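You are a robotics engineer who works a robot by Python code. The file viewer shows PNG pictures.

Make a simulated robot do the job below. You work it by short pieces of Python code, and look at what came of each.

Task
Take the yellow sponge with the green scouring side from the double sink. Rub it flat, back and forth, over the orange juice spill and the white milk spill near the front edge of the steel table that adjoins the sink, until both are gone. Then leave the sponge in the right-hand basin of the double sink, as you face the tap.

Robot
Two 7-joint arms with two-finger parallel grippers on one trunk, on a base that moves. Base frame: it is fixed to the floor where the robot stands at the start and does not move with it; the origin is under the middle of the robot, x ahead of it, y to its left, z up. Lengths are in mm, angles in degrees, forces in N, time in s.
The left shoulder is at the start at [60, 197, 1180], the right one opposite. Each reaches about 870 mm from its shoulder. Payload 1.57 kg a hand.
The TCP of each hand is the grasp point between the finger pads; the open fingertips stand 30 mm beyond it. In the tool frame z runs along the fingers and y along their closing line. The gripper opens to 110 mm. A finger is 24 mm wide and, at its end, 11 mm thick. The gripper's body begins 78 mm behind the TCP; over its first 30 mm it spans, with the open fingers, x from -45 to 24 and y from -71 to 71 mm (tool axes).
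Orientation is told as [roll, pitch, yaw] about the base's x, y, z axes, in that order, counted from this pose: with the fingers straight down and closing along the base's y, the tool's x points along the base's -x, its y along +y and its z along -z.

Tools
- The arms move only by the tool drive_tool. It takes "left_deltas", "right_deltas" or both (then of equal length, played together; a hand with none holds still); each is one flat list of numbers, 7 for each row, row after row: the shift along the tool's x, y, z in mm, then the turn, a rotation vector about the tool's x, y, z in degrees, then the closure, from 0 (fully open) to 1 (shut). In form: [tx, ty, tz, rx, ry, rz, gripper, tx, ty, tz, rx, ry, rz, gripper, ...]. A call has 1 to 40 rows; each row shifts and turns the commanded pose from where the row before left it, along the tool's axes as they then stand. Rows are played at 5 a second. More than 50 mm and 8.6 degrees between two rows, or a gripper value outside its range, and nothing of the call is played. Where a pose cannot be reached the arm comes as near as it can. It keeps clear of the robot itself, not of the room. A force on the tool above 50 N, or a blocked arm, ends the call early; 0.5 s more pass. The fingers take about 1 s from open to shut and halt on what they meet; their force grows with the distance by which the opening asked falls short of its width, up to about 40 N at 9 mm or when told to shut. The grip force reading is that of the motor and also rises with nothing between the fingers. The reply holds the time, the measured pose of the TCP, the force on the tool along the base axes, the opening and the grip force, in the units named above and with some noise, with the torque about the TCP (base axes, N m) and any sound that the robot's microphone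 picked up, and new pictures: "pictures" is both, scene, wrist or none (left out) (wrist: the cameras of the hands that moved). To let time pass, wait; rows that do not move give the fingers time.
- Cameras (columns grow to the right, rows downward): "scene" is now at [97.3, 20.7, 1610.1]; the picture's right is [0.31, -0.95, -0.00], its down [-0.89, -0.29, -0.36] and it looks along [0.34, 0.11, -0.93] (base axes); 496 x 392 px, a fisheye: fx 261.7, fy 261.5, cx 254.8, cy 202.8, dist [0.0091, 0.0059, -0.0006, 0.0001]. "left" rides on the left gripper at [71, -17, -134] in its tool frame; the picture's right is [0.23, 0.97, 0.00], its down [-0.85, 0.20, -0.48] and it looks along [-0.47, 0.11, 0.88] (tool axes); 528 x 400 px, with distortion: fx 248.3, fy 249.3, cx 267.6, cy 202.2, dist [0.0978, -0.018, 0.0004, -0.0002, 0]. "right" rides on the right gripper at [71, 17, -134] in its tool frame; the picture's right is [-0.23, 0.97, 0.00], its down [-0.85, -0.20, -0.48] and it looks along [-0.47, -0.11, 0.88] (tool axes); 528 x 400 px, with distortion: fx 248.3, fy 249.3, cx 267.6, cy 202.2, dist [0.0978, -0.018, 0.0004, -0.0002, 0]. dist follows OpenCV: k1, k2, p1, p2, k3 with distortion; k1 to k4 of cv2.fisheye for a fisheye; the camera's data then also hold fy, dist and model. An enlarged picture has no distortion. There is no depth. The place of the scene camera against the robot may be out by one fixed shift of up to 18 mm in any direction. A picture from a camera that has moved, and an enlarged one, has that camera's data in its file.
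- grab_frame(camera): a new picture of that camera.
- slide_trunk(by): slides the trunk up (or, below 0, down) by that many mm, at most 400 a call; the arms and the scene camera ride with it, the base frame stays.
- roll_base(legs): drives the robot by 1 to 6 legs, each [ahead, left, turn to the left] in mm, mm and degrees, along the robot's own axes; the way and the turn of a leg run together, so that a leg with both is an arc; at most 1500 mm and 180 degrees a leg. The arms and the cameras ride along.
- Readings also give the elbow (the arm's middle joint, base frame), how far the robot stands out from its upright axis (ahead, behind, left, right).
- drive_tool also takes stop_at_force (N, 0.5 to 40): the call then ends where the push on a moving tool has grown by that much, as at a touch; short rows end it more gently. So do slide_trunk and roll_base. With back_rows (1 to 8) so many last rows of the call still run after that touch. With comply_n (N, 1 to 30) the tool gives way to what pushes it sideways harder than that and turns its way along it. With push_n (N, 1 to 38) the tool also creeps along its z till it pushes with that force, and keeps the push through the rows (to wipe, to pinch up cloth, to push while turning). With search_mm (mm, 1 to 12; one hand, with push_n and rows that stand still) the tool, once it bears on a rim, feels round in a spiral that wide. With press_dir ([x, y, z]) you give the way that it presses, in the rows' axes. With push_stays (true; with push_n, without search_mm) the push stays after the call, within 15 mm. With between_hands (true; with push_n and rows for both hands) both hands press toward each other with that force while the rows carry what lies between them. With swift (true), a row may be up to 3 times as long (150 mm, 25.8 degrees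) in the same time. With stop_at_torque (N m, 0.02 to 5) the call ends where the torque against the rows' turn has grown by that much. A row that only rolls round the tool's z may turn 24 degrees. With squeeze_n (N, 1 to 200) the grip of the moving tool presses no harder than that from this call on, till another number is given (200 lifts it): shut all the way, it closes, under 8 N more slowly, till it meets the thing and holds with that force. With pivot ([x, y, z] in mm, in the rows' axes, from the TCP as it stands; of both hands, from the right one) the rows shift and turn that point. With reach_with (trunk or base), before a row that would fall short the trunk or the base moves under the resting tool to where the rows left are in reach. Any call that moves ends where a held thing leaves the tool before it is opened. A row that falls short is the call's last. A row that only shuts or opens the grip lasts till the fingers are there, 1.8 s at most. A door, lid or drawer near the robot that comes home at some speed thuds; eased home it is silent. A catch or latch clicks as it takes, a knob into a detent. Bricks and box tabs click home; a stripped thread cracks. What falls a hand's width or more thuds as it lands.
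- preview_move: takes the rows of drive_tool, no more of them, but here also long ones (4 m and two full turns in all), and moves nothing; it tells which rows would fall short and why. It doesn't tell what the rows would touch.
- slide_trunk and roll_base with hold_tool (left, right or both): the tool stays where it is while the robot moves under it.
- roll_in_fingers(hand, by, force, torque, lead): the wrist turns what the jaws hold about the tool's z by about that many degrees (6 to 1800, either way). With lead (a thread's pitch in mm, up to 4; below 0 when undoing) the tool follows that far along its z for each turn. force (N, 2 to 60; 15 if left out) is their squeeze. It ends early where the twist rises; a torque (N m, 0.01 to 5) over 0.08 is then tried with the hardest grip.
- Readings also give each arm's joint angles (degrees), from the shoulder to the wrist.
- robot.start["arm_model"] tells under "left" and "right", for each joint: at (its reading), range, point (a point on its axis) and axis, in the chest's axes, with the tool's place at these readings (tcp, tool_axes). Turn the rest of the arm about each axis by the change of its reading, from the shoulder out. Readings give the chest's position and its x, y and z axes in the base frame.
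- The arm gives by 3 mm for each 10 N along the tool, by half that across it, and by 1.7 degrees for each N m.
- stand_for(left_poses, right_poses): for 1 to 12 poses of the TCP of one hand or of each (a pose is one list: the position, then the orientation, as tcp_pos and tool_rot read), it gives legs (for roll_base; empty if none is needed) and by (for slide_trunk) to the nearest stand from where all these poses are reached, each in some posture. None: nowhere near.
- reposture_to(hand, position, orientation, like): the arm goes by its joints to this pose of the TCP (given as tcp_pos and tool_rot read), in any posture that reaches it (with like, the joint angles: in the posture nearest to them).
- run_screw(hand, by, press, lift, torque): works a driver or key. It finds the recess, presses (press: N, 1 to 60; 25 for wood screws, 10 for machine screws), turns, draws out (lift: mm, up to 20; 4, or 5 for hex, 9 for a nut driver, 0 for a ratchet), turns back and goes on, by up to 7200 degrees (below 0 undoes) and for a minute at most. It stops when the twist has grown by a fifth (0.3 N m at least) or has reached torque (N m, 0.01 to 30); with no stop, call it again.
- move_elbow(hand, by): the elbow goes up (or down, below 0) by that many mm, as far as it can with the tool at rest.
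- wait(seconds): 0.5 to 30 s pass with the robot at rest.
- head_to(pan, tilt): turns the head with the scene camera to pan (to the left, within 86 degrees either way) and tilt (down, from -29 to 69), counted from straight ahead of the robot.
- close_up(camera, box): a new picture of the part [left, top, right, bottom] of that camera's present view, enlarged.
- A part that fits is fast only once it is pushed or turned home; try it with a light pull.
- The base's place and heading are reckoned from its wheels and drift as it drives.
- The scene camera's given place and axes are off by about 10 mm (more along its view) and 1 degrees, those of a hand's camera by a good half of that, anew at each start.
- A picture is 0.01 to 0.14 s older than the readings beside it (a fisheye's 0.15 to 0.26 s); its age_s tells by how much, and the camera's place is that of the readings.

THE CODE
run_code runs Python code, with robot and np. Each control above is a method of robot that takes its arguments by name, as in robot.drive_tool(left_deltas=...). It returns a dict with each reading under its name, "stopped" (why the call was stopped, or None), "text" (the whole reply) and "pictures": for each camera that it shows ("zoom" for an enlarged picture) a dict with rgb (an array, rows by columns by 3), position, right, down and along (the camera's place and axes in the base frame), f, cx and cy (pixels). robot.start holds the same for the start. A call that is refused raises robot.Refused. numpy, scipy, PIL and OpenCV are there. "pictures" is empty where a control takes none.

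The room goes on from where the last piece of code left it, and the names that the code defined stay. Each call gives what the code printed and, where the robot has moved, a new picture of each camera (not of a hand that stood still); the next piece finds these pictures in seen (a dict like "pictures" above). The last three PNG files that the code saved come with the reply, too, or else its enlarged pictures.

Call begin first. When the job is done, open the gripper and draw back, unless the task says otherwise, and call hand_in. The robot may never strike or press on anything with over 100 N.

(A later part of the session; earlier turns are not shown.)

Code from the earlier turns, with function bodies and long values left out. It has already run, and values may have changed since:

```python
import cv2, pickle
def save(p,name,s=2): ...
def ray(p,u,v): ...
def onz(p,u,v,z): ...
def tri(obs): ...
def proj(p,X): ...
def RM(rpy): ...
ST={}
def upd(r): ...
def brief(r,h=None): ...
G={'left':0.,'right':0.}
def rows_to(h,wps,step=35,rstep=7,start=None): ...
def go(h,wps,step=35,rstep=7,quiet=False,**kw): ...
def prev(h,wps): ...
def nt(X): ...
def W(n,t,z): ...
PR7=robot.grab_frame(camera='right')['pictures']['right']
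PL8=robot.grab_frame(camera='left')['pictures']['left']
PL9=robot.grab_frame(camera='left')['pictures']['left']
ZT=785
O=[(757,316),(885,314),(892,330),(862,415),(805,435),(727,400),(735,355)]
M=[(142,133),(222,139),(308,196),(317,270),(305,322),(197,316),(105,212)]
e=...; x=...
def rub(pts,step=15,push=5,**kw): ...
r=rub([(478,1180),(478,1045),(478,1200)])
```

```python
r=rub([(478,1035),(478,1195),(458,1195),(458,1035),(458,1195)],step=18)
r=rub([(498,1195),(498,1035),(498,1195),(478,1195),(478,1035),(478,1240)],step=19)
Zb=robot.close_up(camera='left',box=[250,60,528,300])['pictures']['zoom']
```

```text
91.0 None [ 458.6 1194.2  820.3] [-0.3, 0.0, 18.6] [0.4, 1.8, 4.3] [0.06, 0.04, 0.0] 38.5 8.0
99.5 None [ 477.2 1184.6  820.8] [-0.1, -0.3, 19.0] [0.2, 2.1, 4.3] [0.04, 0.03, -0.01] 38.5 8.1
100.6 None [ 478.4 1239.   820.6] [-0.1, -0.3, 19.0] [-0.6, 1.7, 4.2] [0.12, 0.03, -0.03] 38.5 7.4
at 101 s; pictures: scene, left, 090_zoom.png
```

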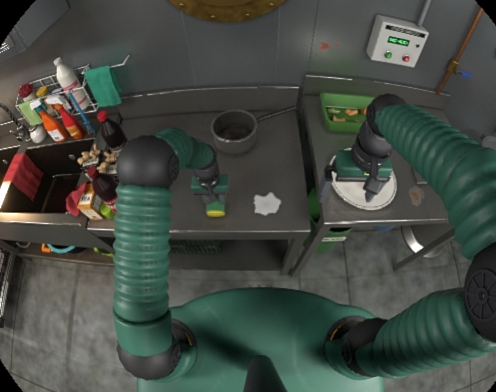

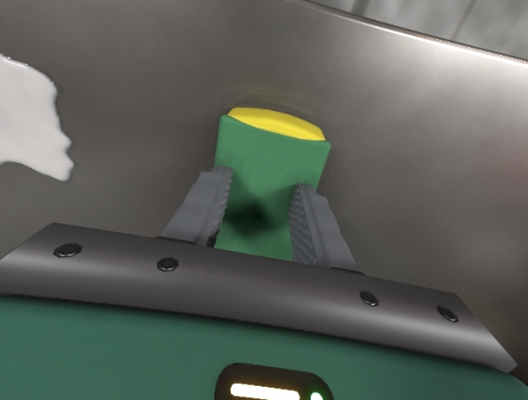

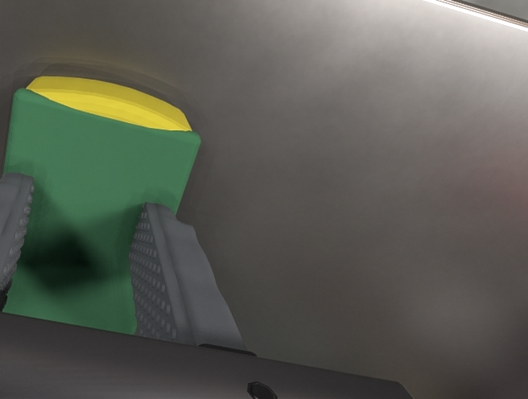

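```python
r=rub([(485,1030),(485,1200),(465,1200),(465,1030),(465,1200)],step=20)
r=rub([(500,1190),(500,1030),(478,1030),(478,1260)],step=20)
r=go('left',[(W(465,1260,850),[0,0,19]),(W(465,1260,913),[0,0,19])],step=15)
PL10=robot.grab_frame(camera='left')['pictures']['left']
def enh(p,name,s=1.5):
    im=p['rgb'].astype(np.float32);im=cv2.GaussianBlur(im,(0,0),1.2)
    g=im.mean(2,keepdims=True);o=np.clip(g*1.2+(im-g)*6,0,255).astype(np.uint8)
    save(np.hstack([p['rgb'],o]),name,s)
enh(PL10,'a.png',1.2)
Zc=robot.close_up(camera='left',box=[330,110,500,260])['pictures']['zoom'];enh(Zc,'b.png',1.2)
```

```text
108.8 None [ 463.8 1201.9  820.4] [0.2, 0.2, 19.1] [-1.0, 1.7, 4.4] [0.04, 0.05, 0.01] 38.5 7.6
114.1 None [ 478.8 1260.6  820.3] [-0.3, 0.0, 19.1] [-0.2, 1.1, 4.5] [0.09, 0.02, -0.04] 38.5 8.0
t=116.1 stopped=None
 left: pos [848.5, -1040.9, 911.5] rot [-0.3, 0.0, 19.1] F [0.3, -0.7, -0.5] T [-0.01, 0.0, 0.04] open 38.5 grip 7.9 q [-9.2, 39.2, -0.2, 98.0, 0.6, 42.7, 9.2] elb [613.3, -1075.3, 1357.8]
 base [399.8, -1324.5, 18.1] chest [399.4, -1321.1, 1139.9]
at 116 s; pictures: scene, left, a.png, b.png
```

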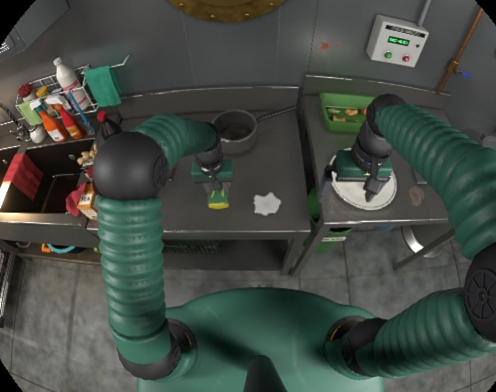

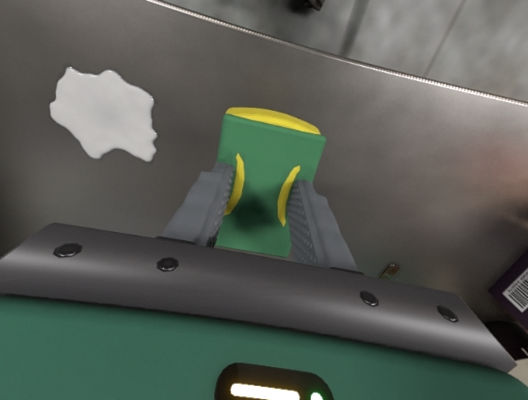

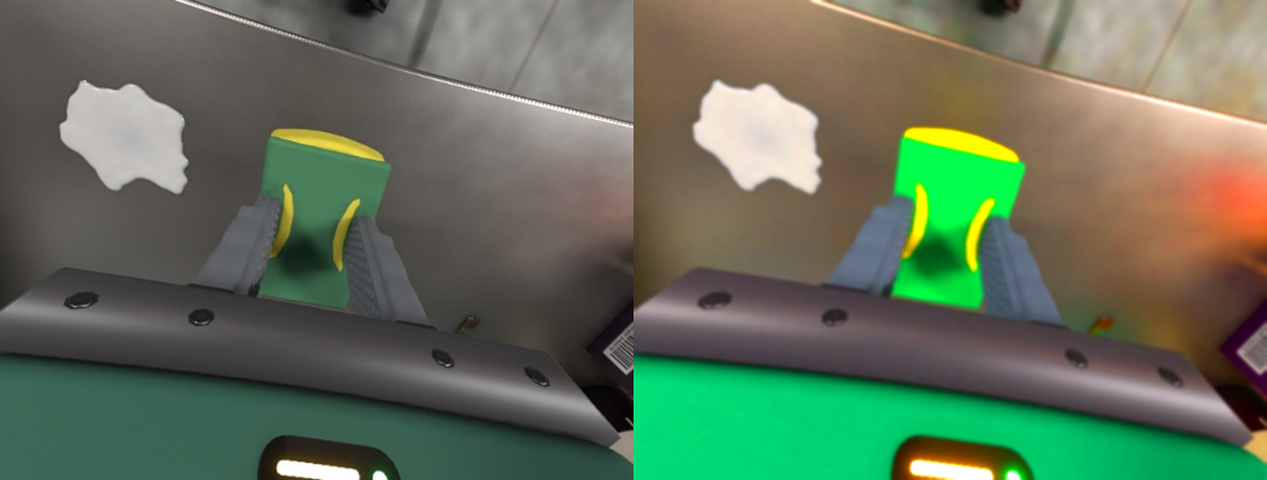

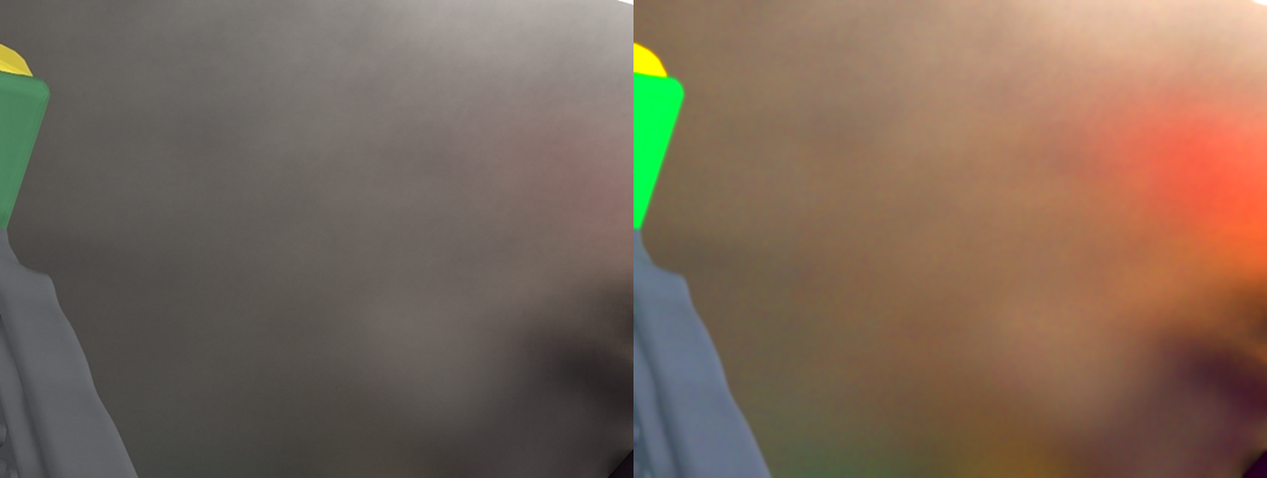

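```python
r=go('right',[(W(345,1690,1150),[0,0,19])],squeeze_n=200)
r=go('left',[(W(478,1320,900),[0,0,19]),(W(478,1320,835),[0,0,19])],step=15)
r=go('left',[(W(478,1320,820),[0,0,19])],step=3,stop_at_force=3)
r=rub([(478,1330),(478,1470),(478,1300)],step=14)
Zb=robot.close_up(camera='left',box=[0,40,300,280])['pictures']['zoom']
Zc=robot.close_up(camera='scene',box=[210,160,320,245])['pictures']['zoom']
```

```text
t=118.0 stopped=None
 right: pos [875.3, -1484.3, 1151.3] rot [-0.3, 0.0, 19.0] F [0.4, 0.3, -0.5] T [-0.02, 0.01, -0.01] open 110.0 grip 0.0 q [9.3, 2.4, -8.6, 103.8, 0.1, 73.6, -18.5] elb [565.7, -1484.7, 1450.2]
 base [399.9, -1324.5, 18.1] chest [399.7, -1321.3, 1139.9]
t=120.4 stopped=None
 left: pos [881.1, -1091.6, 834.3] rot [-0.2, 0.1, 19.1] F [0.5, 0.0, -0.2] T [0.04, 0.01, -0.01] open 38.5 grip 7.2 q [-15.8, 52.6, -0.1, 89.3, 0.6, 38.0, 15.9] elb [659.3, -1103.1, 1302.5]
 base [399.8, -1324.6, 18.1] chest [400.5, -1320.6, 1139.7]
t=122.1 stopped=stopped in row 5 (left hand): the force on the tool changed by as much as was asked; the commanded pose now lies on the row's line, as far along as the tool got
 left: pos [881.9, -1092.2, 823.6] rot [0.5, -0.1, 18.8] F [-0.2, -0.3, 1.3] T [0.0, 0.0, -0.01] open 38.4 grip 8.4 q [-16.5, 54.1, -0.6, 88.6, 0.2, 37.2, 16.4] elb [663.1, -1103.4, 1294.9]
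 base [399.8, -1324.6, 18.1] chest [400.1, -1320.7, 1139.7]
125.1 stopped in row 13 (right hand): the arm was blocked; the commanded pose is now the measured one [ 478.  1461.6  823.2] [0.1, 0.0, 18.8] [0.2, 1.3, 1.5] [0.04, 0.01, 0.0] 38.4 8.2
at 125 s; hardest press of base, trunk or arm so far: 35 N; pictures: scene, right, left, 102_zoom.png, 103_zoom.png
```

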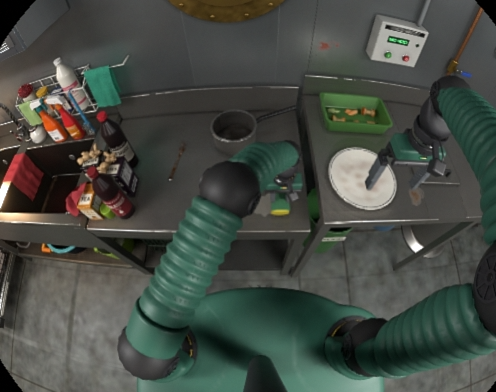

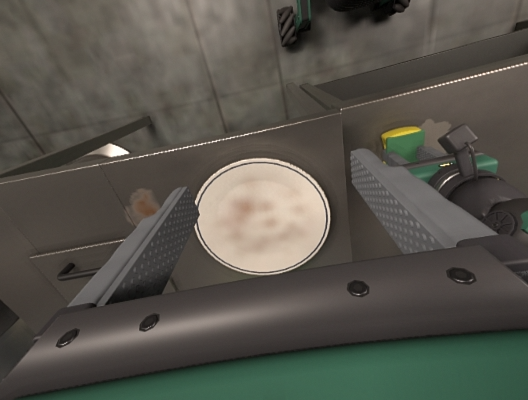

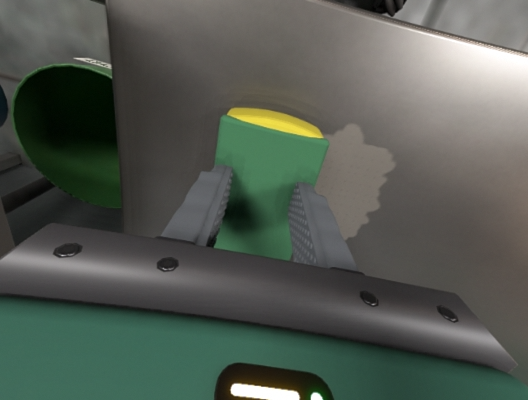

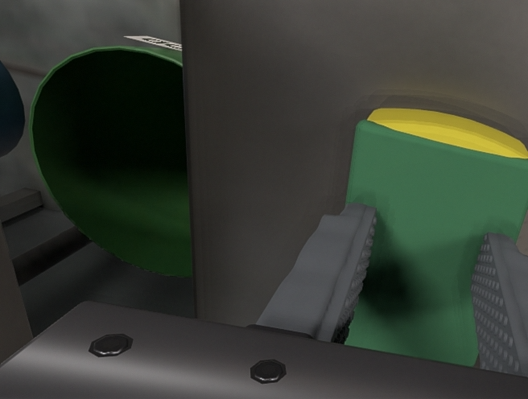

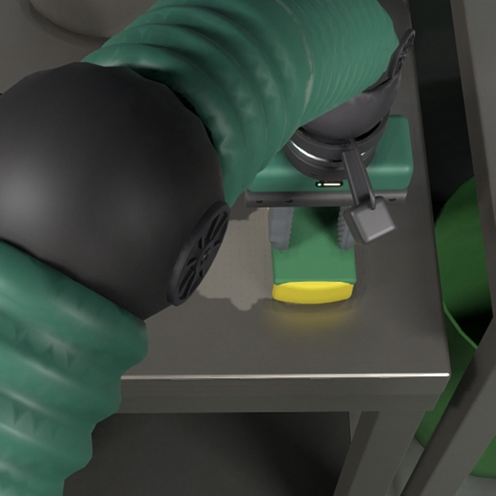

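```python
print(r['text'])
for k in ('left_elbow','right_elbow','left_tcp_pos','right_tcp_pos','chest position'): print(k,nt(ST[k]))
print(nt(seen['scene']['position']))
save(seen['scene'],'a.png',2.5)
```

```text
time: 125.1
left_tcp_pos: [927.8, -1226.3, 823.2]
left_tool_rot: [0.1, 0.0, 18.8]
left_contact_force: [0.2, 1.3, 1.5]
left_ft_torque: [0.04, 0.01, 0.0]
left_opening: 38.4
left_grip_force: 8.2
left_joint angles: [-30.8, 62.8, -1.2, 69.8, 1.3, 47.3, 29.8]
left_elbow: [677.9, -1179.0, 1251.5]
right_tcp_pos: [875.2, -1484.8, 1151.3]
right_tool_rot: [-0.3, 0.0, 19.0]
right_contact_force: [0.9, -0.4, 0.5]
right_ft_torque: [0.01, -0.01, 0.0]
right_opening: 110.0
right_grip_force: 0.1
right_joint angles: [9.3, 2.4, -8.6, 103.8, 0.1, 73.7, -18.4]
right_elbow: [565.9, -1486.7, 1447.5]
left joints allow a turn about the tool's z of: [230.0, 0.0]
the left upper arm leant on something, up to 38 N
trunk travel left (down, up): [-636.0, 354.0]
robot x, y, heading: [399.8, -1324.6, 18.1]
stands out: [587.0, 332.0, 303.0, 378.0]
chest position: [400.1, -1321.1, 1139.6]
chest axes: [[0.9488, 0.3158, -0.002], [-0.3158, 0.9488, 0.0011], [0.0022, -0.0004, 1.0]]
head pan, tilt: [-0.1, 60.0]
hardest press of base, trunk or arm so far: 35 N
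stops so far: 1
stopped in row 13 (right hand): the arm was blocked; the commanded pose is now the measured one
left_elbow [ 257.1 1335.5 1251.5]
right_elbow [  51.  1589.9 1447.5]
left_tcp_pos [ 478.  1461.6  823.2]
right_tcp_pos [ 344.1 1688.8 1151.3]
chest position [ -51.8 1379.4 1139.6]
[  62.4 1381.2 1582.3]
at 125 s; hardest press of base, trunk or arm so far: 35 N; pictures: a.png
```

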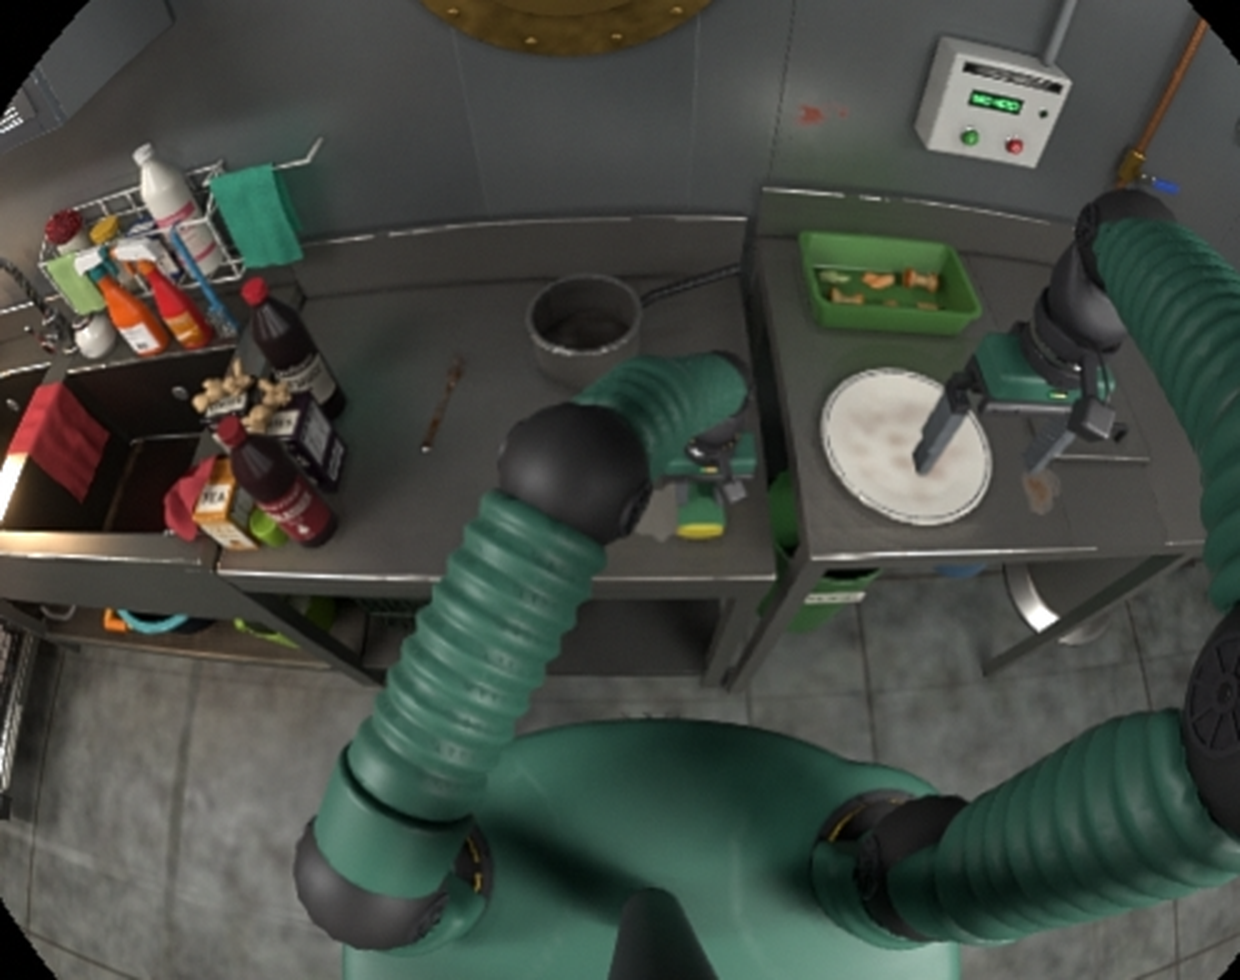

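```python
r=go('left',[(W(475,1458,850),[0,0,19]),(W(450,1380,930),[0,0,19]),(W(440,1220,960),[0,0,19])],step=15)
print(r['text'][-400:])
r=upd(robot.head_to(pan=-60,tilt=62));save(r['pictures']['scene'],'a.png',2)
```

```text
t=129.8 stopped=None
 left: pos [812.5, -1009.9, 956.6] rot [0.0, 0.0, 18.8] F [-0.7, 0.1, -0.9] T [-0.04, -0.04, -0.01] open 38.4 grip 7.4 q [-6.4, 29.7, -2.5, 104.5, 1.7, 45.8, 3.4] elb [572.5, -1072.6, 1393.4]
 base [399.9, -1324.5, 18.1] chest [399.6, -1319.8, 1140.0]
eft upper arm leant on something, up to 37 N
trunk travel left (down, up): [-636.0, 354.0]
robot x, y, heading: [399.9, -1324.5, 18.1]
stands out: [537.0, 332.0, 303.0, 377.0]
chest position: [399.6, -1319.8, 1140.0]
chest axes: [[0.9488, 0.3158, -0.0018], [-0.3158, 0.9488, 0.0001], [0.0017, 0.0005, 1.0]]
head pan, tilt: [-0.1, 60.0]
hardest press of base, trunk or arm so far: 36 N
stops so far: 1
at 131 s; hardest press of base, trunk or arm so far: 36 N; pictures: scene, left, a.png
```

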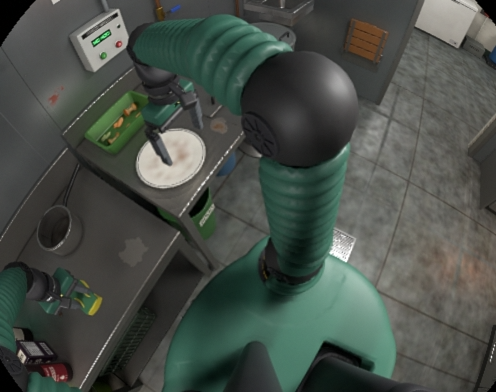

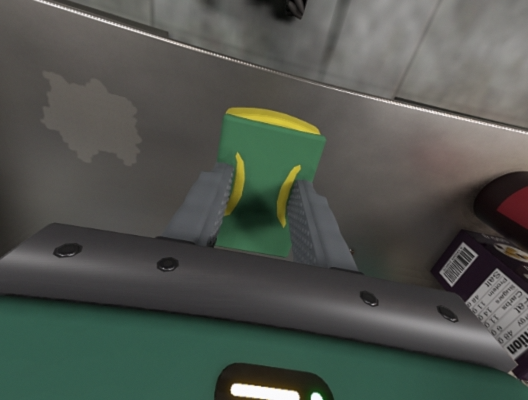

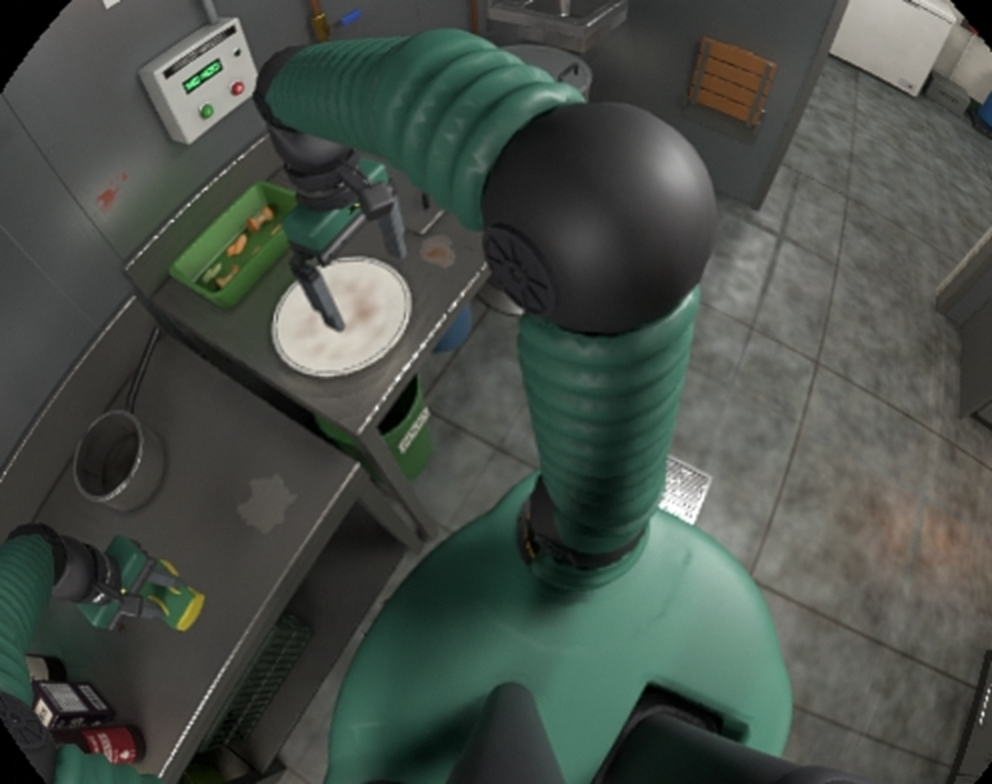

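```python
r=upd(robot.head_to(pan=5,tilt=62))
r=go('left',[(W(440,1150,990),[0,0,19])],quiet=True);print([l for l in r['text'].split('\n') if 'leant' in l])
r=upd(robot.roll_base(legs=[[0,-230,0]]));brief(r)
r=upd(robot.slide_trunk(by=-50));r=upd(robot.wait(seconds=1));brief(r)
print(nt(ST['left_tcp_pos']),nt(ST['chest position']))
r=go('left',[(W(450,1310,930),[0,0,19])])
PL11=robot.grab_frame(camera='left')['pictures']['left'];save(PL11,'a.png',2)
```

```text
[]
t=136.4 stopped=None
 left: pos [862.5, -1156.4, 990.5] rot [-0.3, 0.1, 19.3] F [0.5, -0.5, -1.0] T [0.01, 0.04, 0.01] open 38.4 grip 7.4 q [1.9, 26.1, -3.9, 103.2, 2.2, 50.6, -5.9] elb [625.7, -1273.5, 1403.9]
 right: pos [948.8, -1696.2, 1154.4] rot [-0.7, -0.1, 19.0] F [0.5, 0.3, -0.4] T [0.01, 0.0, -0.02] open 110.0 grip 0.0 q [9.3, 2.4, -8.6, 103.8, 0.1, 73.7, -18.5] elb [640.9, -1706.6, 1451.9]
 base [481.6, -1535.7, 18.4] chest [473.0, -1532.6, 1141.5]
t=138.6 stopped=None
 left: pos [865.7, -1162.5, 940.7] rot [0.0, 0.0, 19.3] F [-0.8, 0.2, 0.1] T [-0.05, -0.01, -0.02] open 38.4 grip 7.9 q [2.1, 26.2, -3.7, 103.1, 2.1, 50.7, -5.8] elb [626.0, -1273.7, 1355.1]
 right: pos [952.0, -1704.2, 1103.4] rot [-0.3, 0.0, 19.0] F [-0.3, -0.2, -0.5] T [0.02, 0.01, 0.01] open 110.0 grip 0.0 q [8.7, 2.5, -9.2, 103.7, 0.2, 73.7, -18.5] elb [642.4, -1706.4, 1399.9]
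 base [481.6, -1535.7, 18.4] chest [476.0, -1541.1, 1089.9]
[ 440.1 1381.   940.7] [ -51.7 1612.1 1089.9]
t=139.8 stopped=None
 left: pos [851.6, -1091.7, 929.5] rot [0.0, 0.0, 19.3] F [0.2, 0.6, -0.6] T [0.02, -0.03, -0.02] open 38.4 grip 7.2 q [10.4, 30.5, -4.7, 98.2, 3.1, 51.3, -15.5] elb [630.2, -1242.7, 1340.6]
 base [481.6, -1535.7, 18.4] chest [475.9, -1540.8, 1089.9]
at 140 s; hardest press of base, trunk or arm so far: 36 N; pictures: scene, right, left, a.png
```

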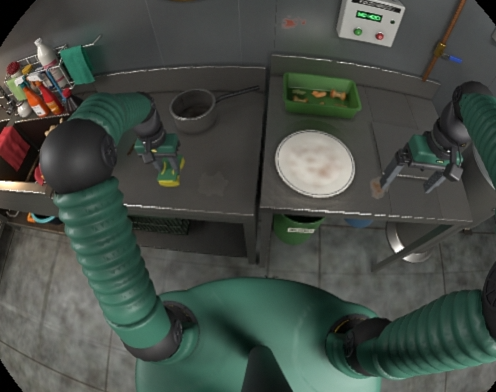

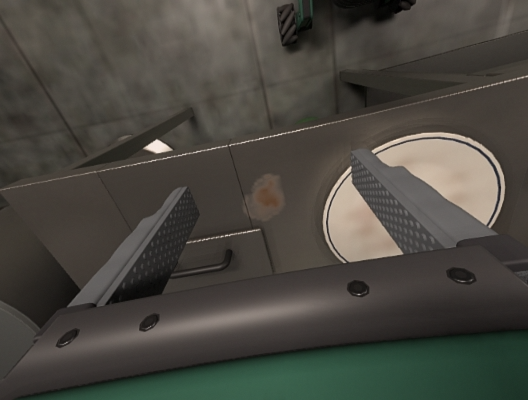

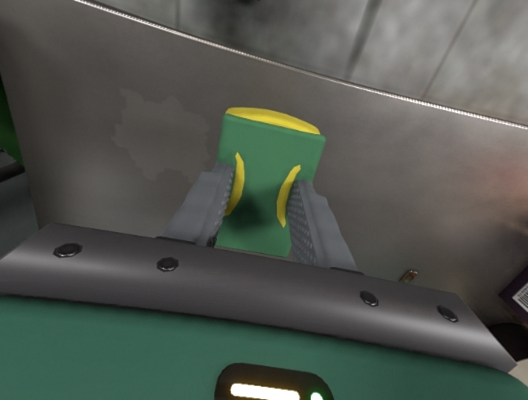

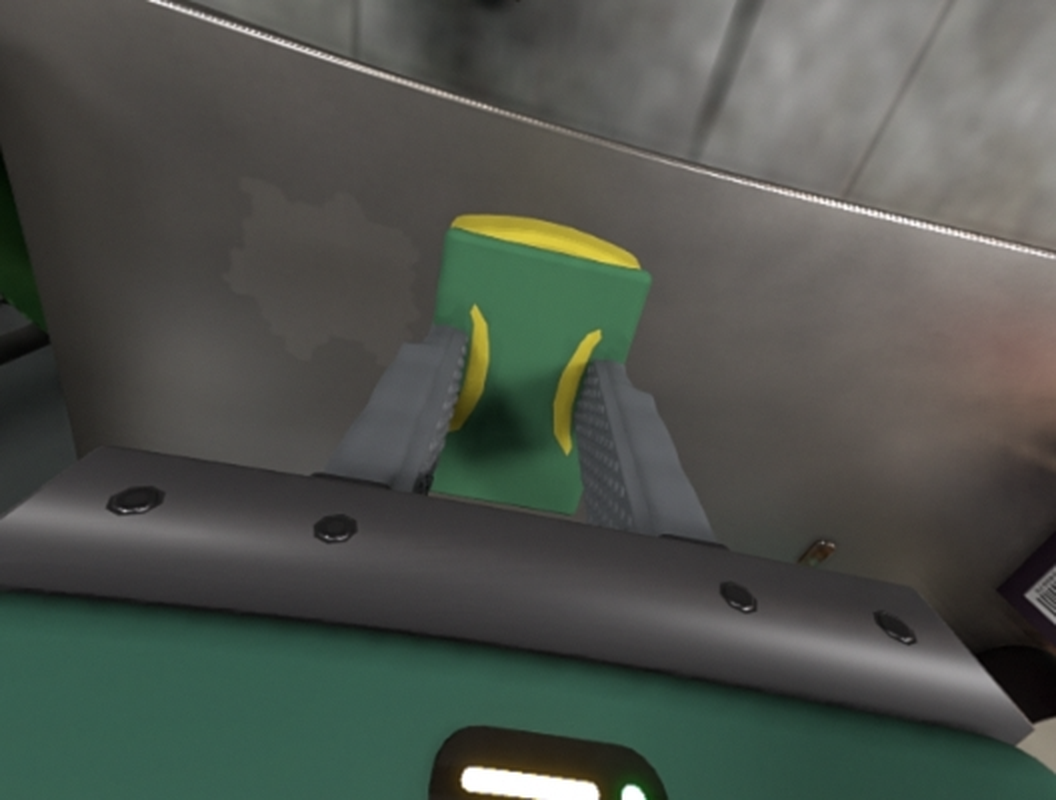

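```python
M=[(243,178),(345,192),(410,240),(420,310),(385,365),(300,358),(228,270)]
print(np.array([nt(onz(PL11,u/2,v/2,ZT)) for u,v in M]))
for n,(u,v) in dict(e1=(160,3),e2=(1050,253),fork=(826,543),redge=(10,200),redge2=(72,440)).items(): print(n,nt(onz(PL11,u/2,v/2,ZT)))
print('next table',nt(onz(PL11,2/2,365/2,ZT)))
```

```text
[[ 437.2 1458.6  785. ]
 [ 430.7 1410.8  785. ]
 [ 445.7 1376.9  785. ]
 [ 482.7 1367.3  785. ]
 [ 521.9 1383.6  785. ]
 [ 529.2 1432.3  785. ]
 [ 485.6 1468.8  785. ]]
e1 [ 377.6 1486.4  785. ]
e2 [ 379.9 1052.4  785. ]
fork [ 588.7 1058.   785. ]
redge [ 476.5 1564.3  785. ]
redge2 [ 618.6 1563.3  785. ]
next table [ 572.8 1589.7  785. ]
at 140 s; hardest press of base, trunk or arm so far: 36 N; pictures: none, as the robot has not moved
```

```python
r=go('left',[(W(480,1335,900),[0,0,19]),(W(480,1335,835),[0,0,19])],step=15)
r=go('left',[(W(480,1335,820),[0,0,19])],step=3,stop_at_force=3)
def leant(r): return [l for l in r['text'].split('\n') if 'leant' in l]
r=rub([(480,1480),(480,1330)],step=15);print(leant(r),r['left_joint angles'])
if not r['stopped'] and not leant(r):
    r=rub([(458,1330),(458,1482),(458,1330),(502,1330),(502,1482),(502,1300)],step=19);print(leant(r))
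Zb=robot.close_up(camera='left',box=[0,40,300,280])['pictures']['zoom']
```

```text
t=142.0 stopped=None
 left: pos [888.5, -1105.8, 836.5] rot [0.1, 0.1, 18.8] F [0.0, 0.2, -1.5] T [-0.02, -0.02, 0.0] open 38.4 grip 7.3 q [7.6, 44.6, -3.4, 93.5, 3.6, 42.0, -12.3] elb [686.5, -1227.1, 1286.1]
 base [481.5, -1535.7, 18.4] chest [476.4, -1540.6, 1089.9]
t=143.8 stopped=stopped in row 6 (left hand): the force on the tool changed by as much as was asked; the commanded pose now lies on the row's line, as far along as the tool got
 left: pos [887.1, -1105.3, 824.3] rot [0.1, 0.0, 18.8] F [0.9, 0.4, 1.5] T [-0.04, 0.01, 0.0] open 38.5 grip 7.8 q [7.8, 46.0, -3.3, 93.6, 3.6, 40.5, -12.5] elb [694.1, -1221.3, 1279.6]
 base [481.5, -1535.7, 18.4] chest [476.0, -1541.0, 1089.9]
148.5 None [ 480.4 1333.9  819.2] [-0.4, 0.0, 19.3] [0.8, -1.6, 4.1] [-0.07, -0.01, -0.03] 38.6 8.3
[] [8.5, 46.8, -2.7, 93.0, 3.6, 40.3, -12.3]
156.8 None [ 502.4 1300.   820.3] [0.0, 0.0, 18.6] [0.7, -2.3, 5.6] [-0.07, -0.03, -0.02] 38.6 7.7
[]
at 157 s; hardest press of base, trunk or arm so far: 36 N; pictures: scene, left, 120_zoom.png
```

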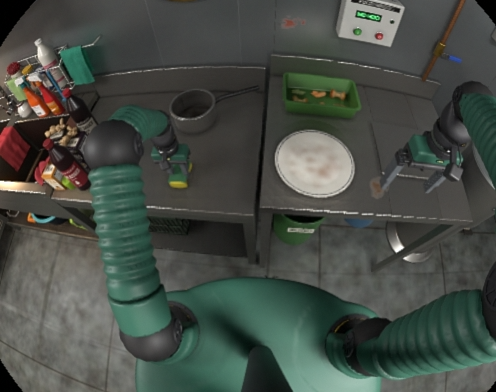

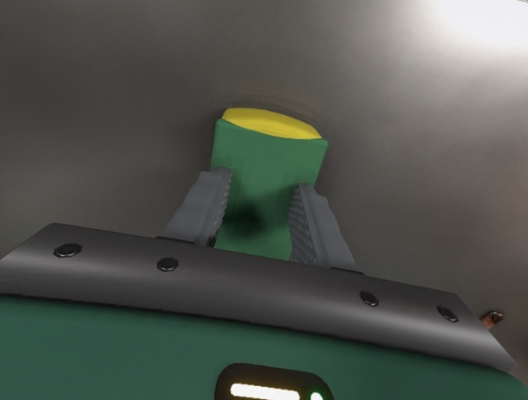

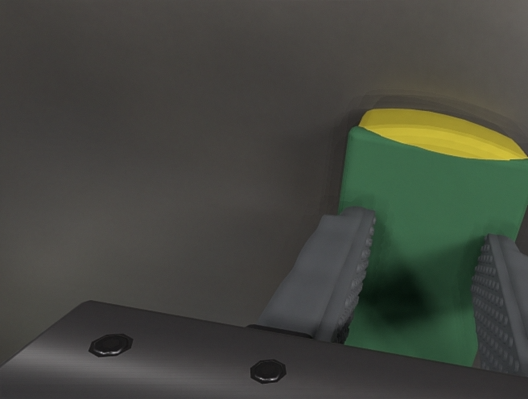

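```python
r=rub([(490,1320),(490,1484),(470,1484),(470,1320),(452,1320),(452,1484)],step=19);print(leant(r))
r=rub([(480,1484),(480,1320),(508,1320),(508,1484),(480,1484),(480,1310)],step=19);print(leant(r))
r=go('left',[(W(480,1310,850),[0,0,19]),(W(455,1290,930),[0,0,19])],step=15)
PL12=robot.grab_frame(camera='left')['pictures']['left']
def stretch(p,name,s=1.2,lo=40,hi=150):
    im=cv2.GaussianBlur(p['rgb'].astype(np.float32),(0,0),1.0)
    o=np.clip((im-lo)/(hi-lo)*255,0,255).astype(np.uint8);save(np.hstack([p['rgb'],o]),name,s)
stretch(PL12,'a.png')
Zc=robot.close_up(camera='left',box=[20,40,230,220])['pictures']['zoom'];stretch(Zc,'b.png')
Zd=robot.close_up(camera='scene',box=[160,140,270,225])['pictures']['zoom'];stretch(Zd,'c.png')
```

```text
163.6 None [ 453.4 1480.9  818.8] [0.4, -0.2, 19.2] [-0.2, 1.6, 5.0] [0.09, 0.0, 0.0] 38.6 8.0
[]
170.9 None [ 478.9 1311.9  820. ] [-0.4, -0.1, 19.2] [0.5, -1.5, 5.6] [-0.08, -0.03, -0.01] 38.6 8.5
[]
t=173.7 stopped=None
 left: pos [850.8, -1070.0, 927.2] rot [0.1, 0.1, 18.7] F [0.1, 0.2, 0.1] T [0.0, 0.02, 0.02] open 38.5 grip 7.5 q [14.8, 32.4, -1.8, 95.5, 1.1, 52.1, -16.8] elb [632.6, -1225.8, 1334.1]
 base [481.5, -1535.7, 18.4] chest [474.8, -1539.3, 1089.9]
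at 174 s; hardest press of base, trunk or arm so far: 36 N; pictures: scene, left, a.png, b.png, c.png
```

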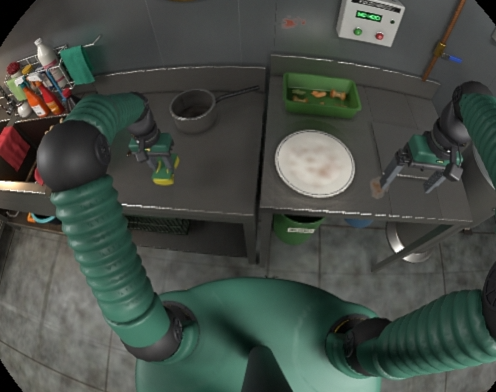

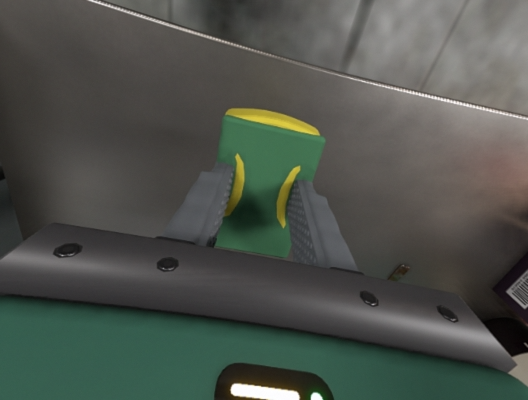

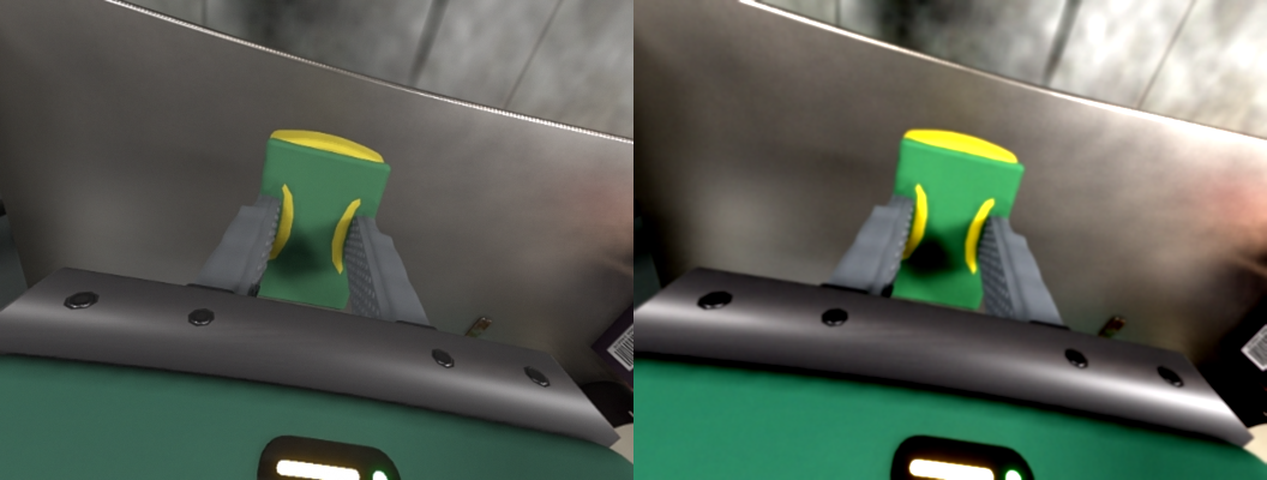

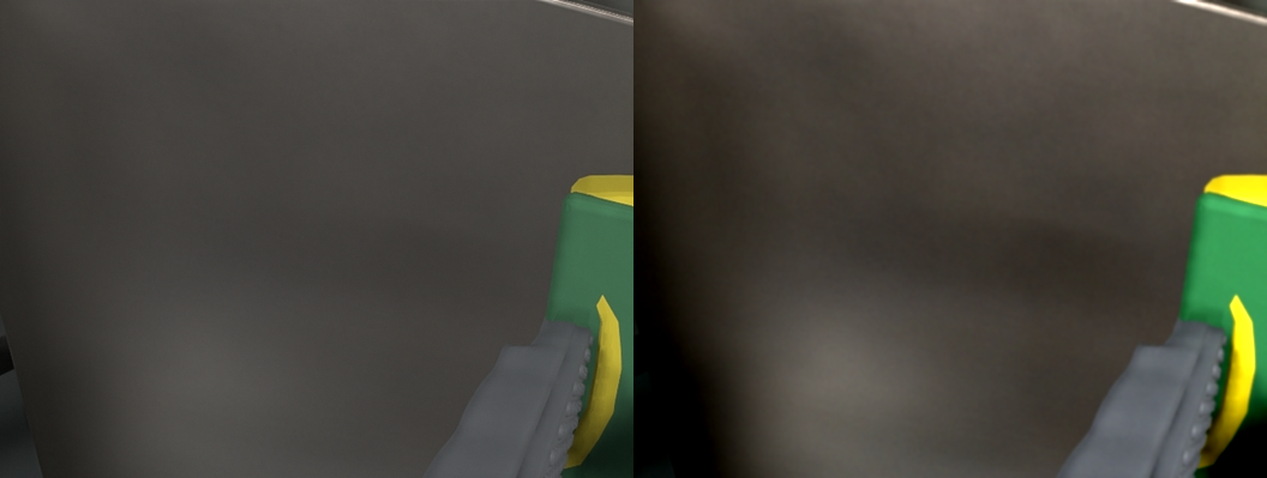

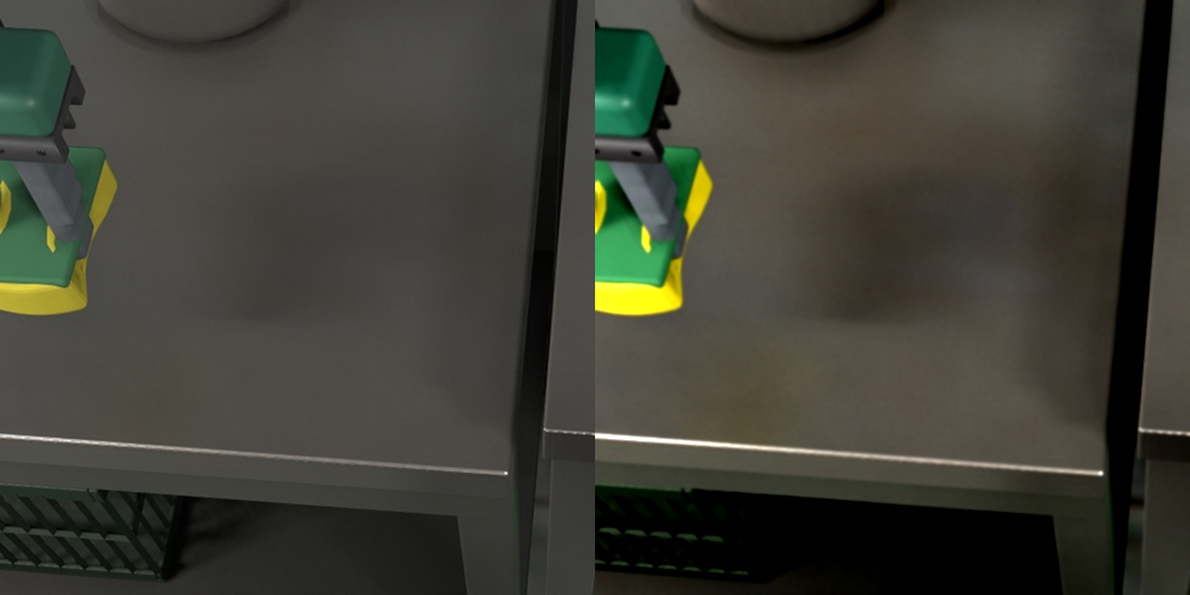

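```python
r=go('left',[(W(430,1350,1000),[0,0,19]),(W(375,1470,1060),[0,0,19])],step=25);print(leant(r))
r=upd(robot.slide_trunk(by=180))
prev('right',[(W(320,1850,1380),[0,0,19])])
r=upd(robot.head_to(pan=20,tilt=60))
r=upd(robot.roll_base(legs=[[0,260,0]]));brief(r)
r=upd(robot.head_to(pan=5,tilt=60))
Zd=robot.close_up(camera='scene',box=[120,150,330,270])['pictures']['zoom'];stretch(Zd,'c.png')
```

```text
t=176.7 stopped=None
 left: pos [832.2, -1268.4, 1058.4] rot [0.2, -0.2, 19.2] F [0.8, 0.0, -0.7] T [-0.01, 0.0, -0.02] open 38.5 grip 7.4 q [-3.7, 6.7, 5.0, 107.1, -0.9, 66.1, 9.7] elb [536.3, -1319.3, 1393.6]
 base [481.6, -1535.7, 18.4] chest [475.0, -1540.8, 1090.7]
[]
every row is in reach
t=183.1 stopped=None
 left: pos [750.9, -1016.1, 1239.0] rot [0.0, -0.1, 19.2] F [-0.8, -0.4, -0.3] T [-0.03, 0.02, -0.02] open 38.5 grip 7.3 q [-3.8, 6.6, 4.5, 107.1, -0.8, 66.2, 9.4] elb [456.9, -1073.6, 1575.6]
 right: pos [868.8, -1452.9, 1283.7] rot [-0.5, 0.1, 19.0] F [-0.4, 0.9, -0.1] T [-0.01, 0.01, 0.02] open 110.0 grip 0.0 q [8.4, 2.5, -9.2, 103.8, 0.1, 73.7, -18.3] elb [560.6, -1457.0, 1580.6]
 base [392.5, -1291.9, 18.5] chest [393.7, -1290.0, 1269.3]
at 184 s; hardest press of base, trunk or arm so far: 36 N; pictures: scene, right, left, c.png
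```

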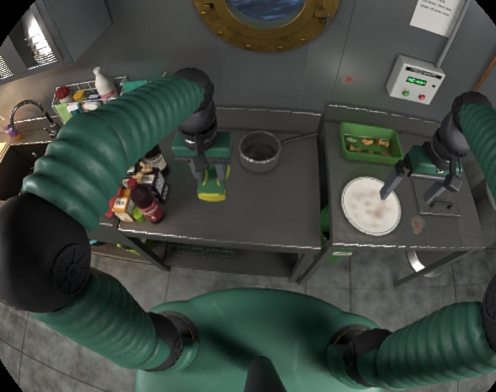

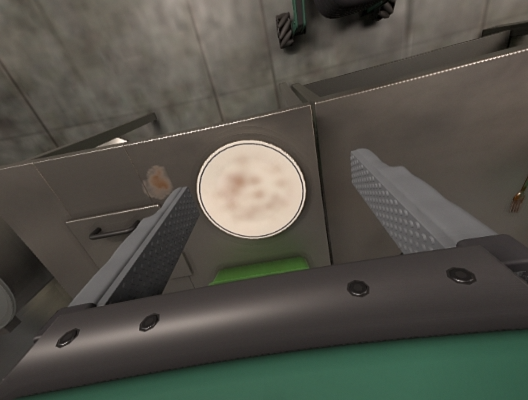

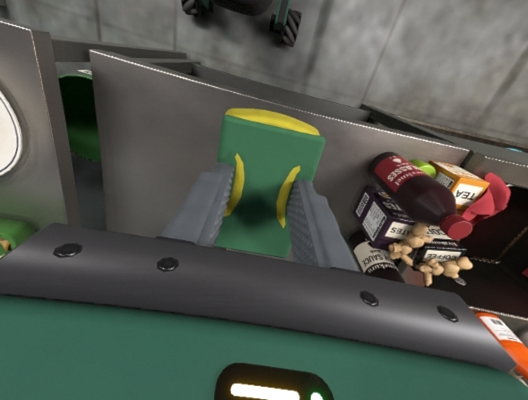

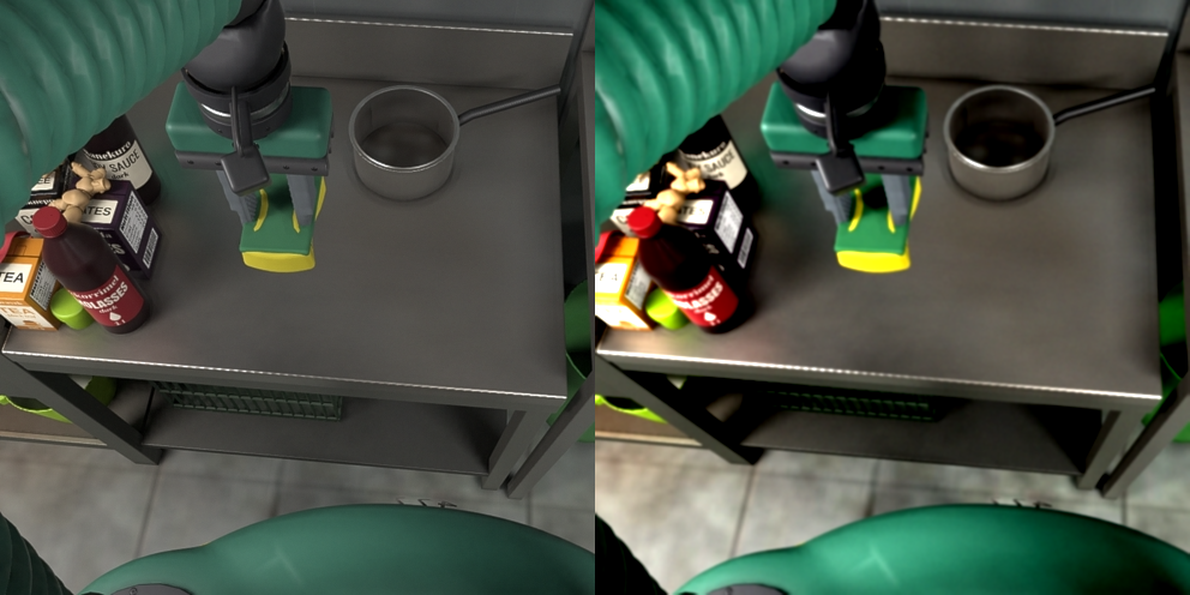

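```python
prev('right',[(W(300,1580,1380),[0,0,19])])
r=go('right',[(W(300,1580,1380),[0,0,19])],step=25);print(leant(r))
r=upd(robot.head_to(pan=10,tilt=62))
r=upd(robot.roll_base(legs=[[0,780,0]]));r=upd(robot.wait(seconds=1));brief(r)
print(nt(ST['left_tcp_pos']),nt(ST['right_tcp_pos']),nt(ST['chest position']))
PL13=robot.grab_frame(camera='left')['pictures']['left'];PS13=robot.grab_frame(camera='scene')['pictures']['scene']
def gam(p,name,s=2,g=0.6): save((255*(p['rgb']/255.)**g).astype(np.uint8),name,s)
gam(PL13,'a.png');gam(PS13,'b.png')
```

```text
every row is in reach
t=186.3 stopped=None
 right: pos [798.2, -1394.7, 1380.4] rot [-0.3, 0.0, 18.9] F [0.8, 0.2, 0.9] T [-0.03, 0.0, -0.01] open 110.0 grip 0.1 q [2.6, -9.8, -2.0, 98.6, -0.7, 91.1, -5.2] elb [493.8, -1472.0, 1583.4]
 base [392.5, -1291.9, 18.5] chest [394.6, -1292.8, 1270.2]
[]
t=192.7 stopped=None
 left: pos [507.7, -283.6, 1237.8] rot [0.3, 0.0, 18.7] F [-0.4, 0.0, -1.5] T [0.0, -0.01, -0.02] open 38.5 grip 7.1 q [-3.9, 6.6, 4.6, 107.1, -0.8, 66.2, 9.4] elb [209.4, -330.1, 1574.9]
 right: pos [548.9, -657.4, 1380.8] rot [-0.1, 0.0, 18.4] F [-0.2, 0.0, -0.3] T [-0.01, 0.0, 0.02] open 110.0 grip 0.1 q [2.6, -9.7, -2.0, 98.3, -0.6, 91.3, -5.2] elb [246.6, -729.5, 1582.6]
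 base [146.3, -550.2, 18.2] chest [145.9, -553.3, 1269.0]
[ 387.7  433.4 1237.8] [ 305.   800.3 1380.8] [ -42.2  570.7 1269. ]
at 193 s; hardest press of base, trunk or arm so far: 36 N; pictures: scene, right, left, a.png, b.png
```

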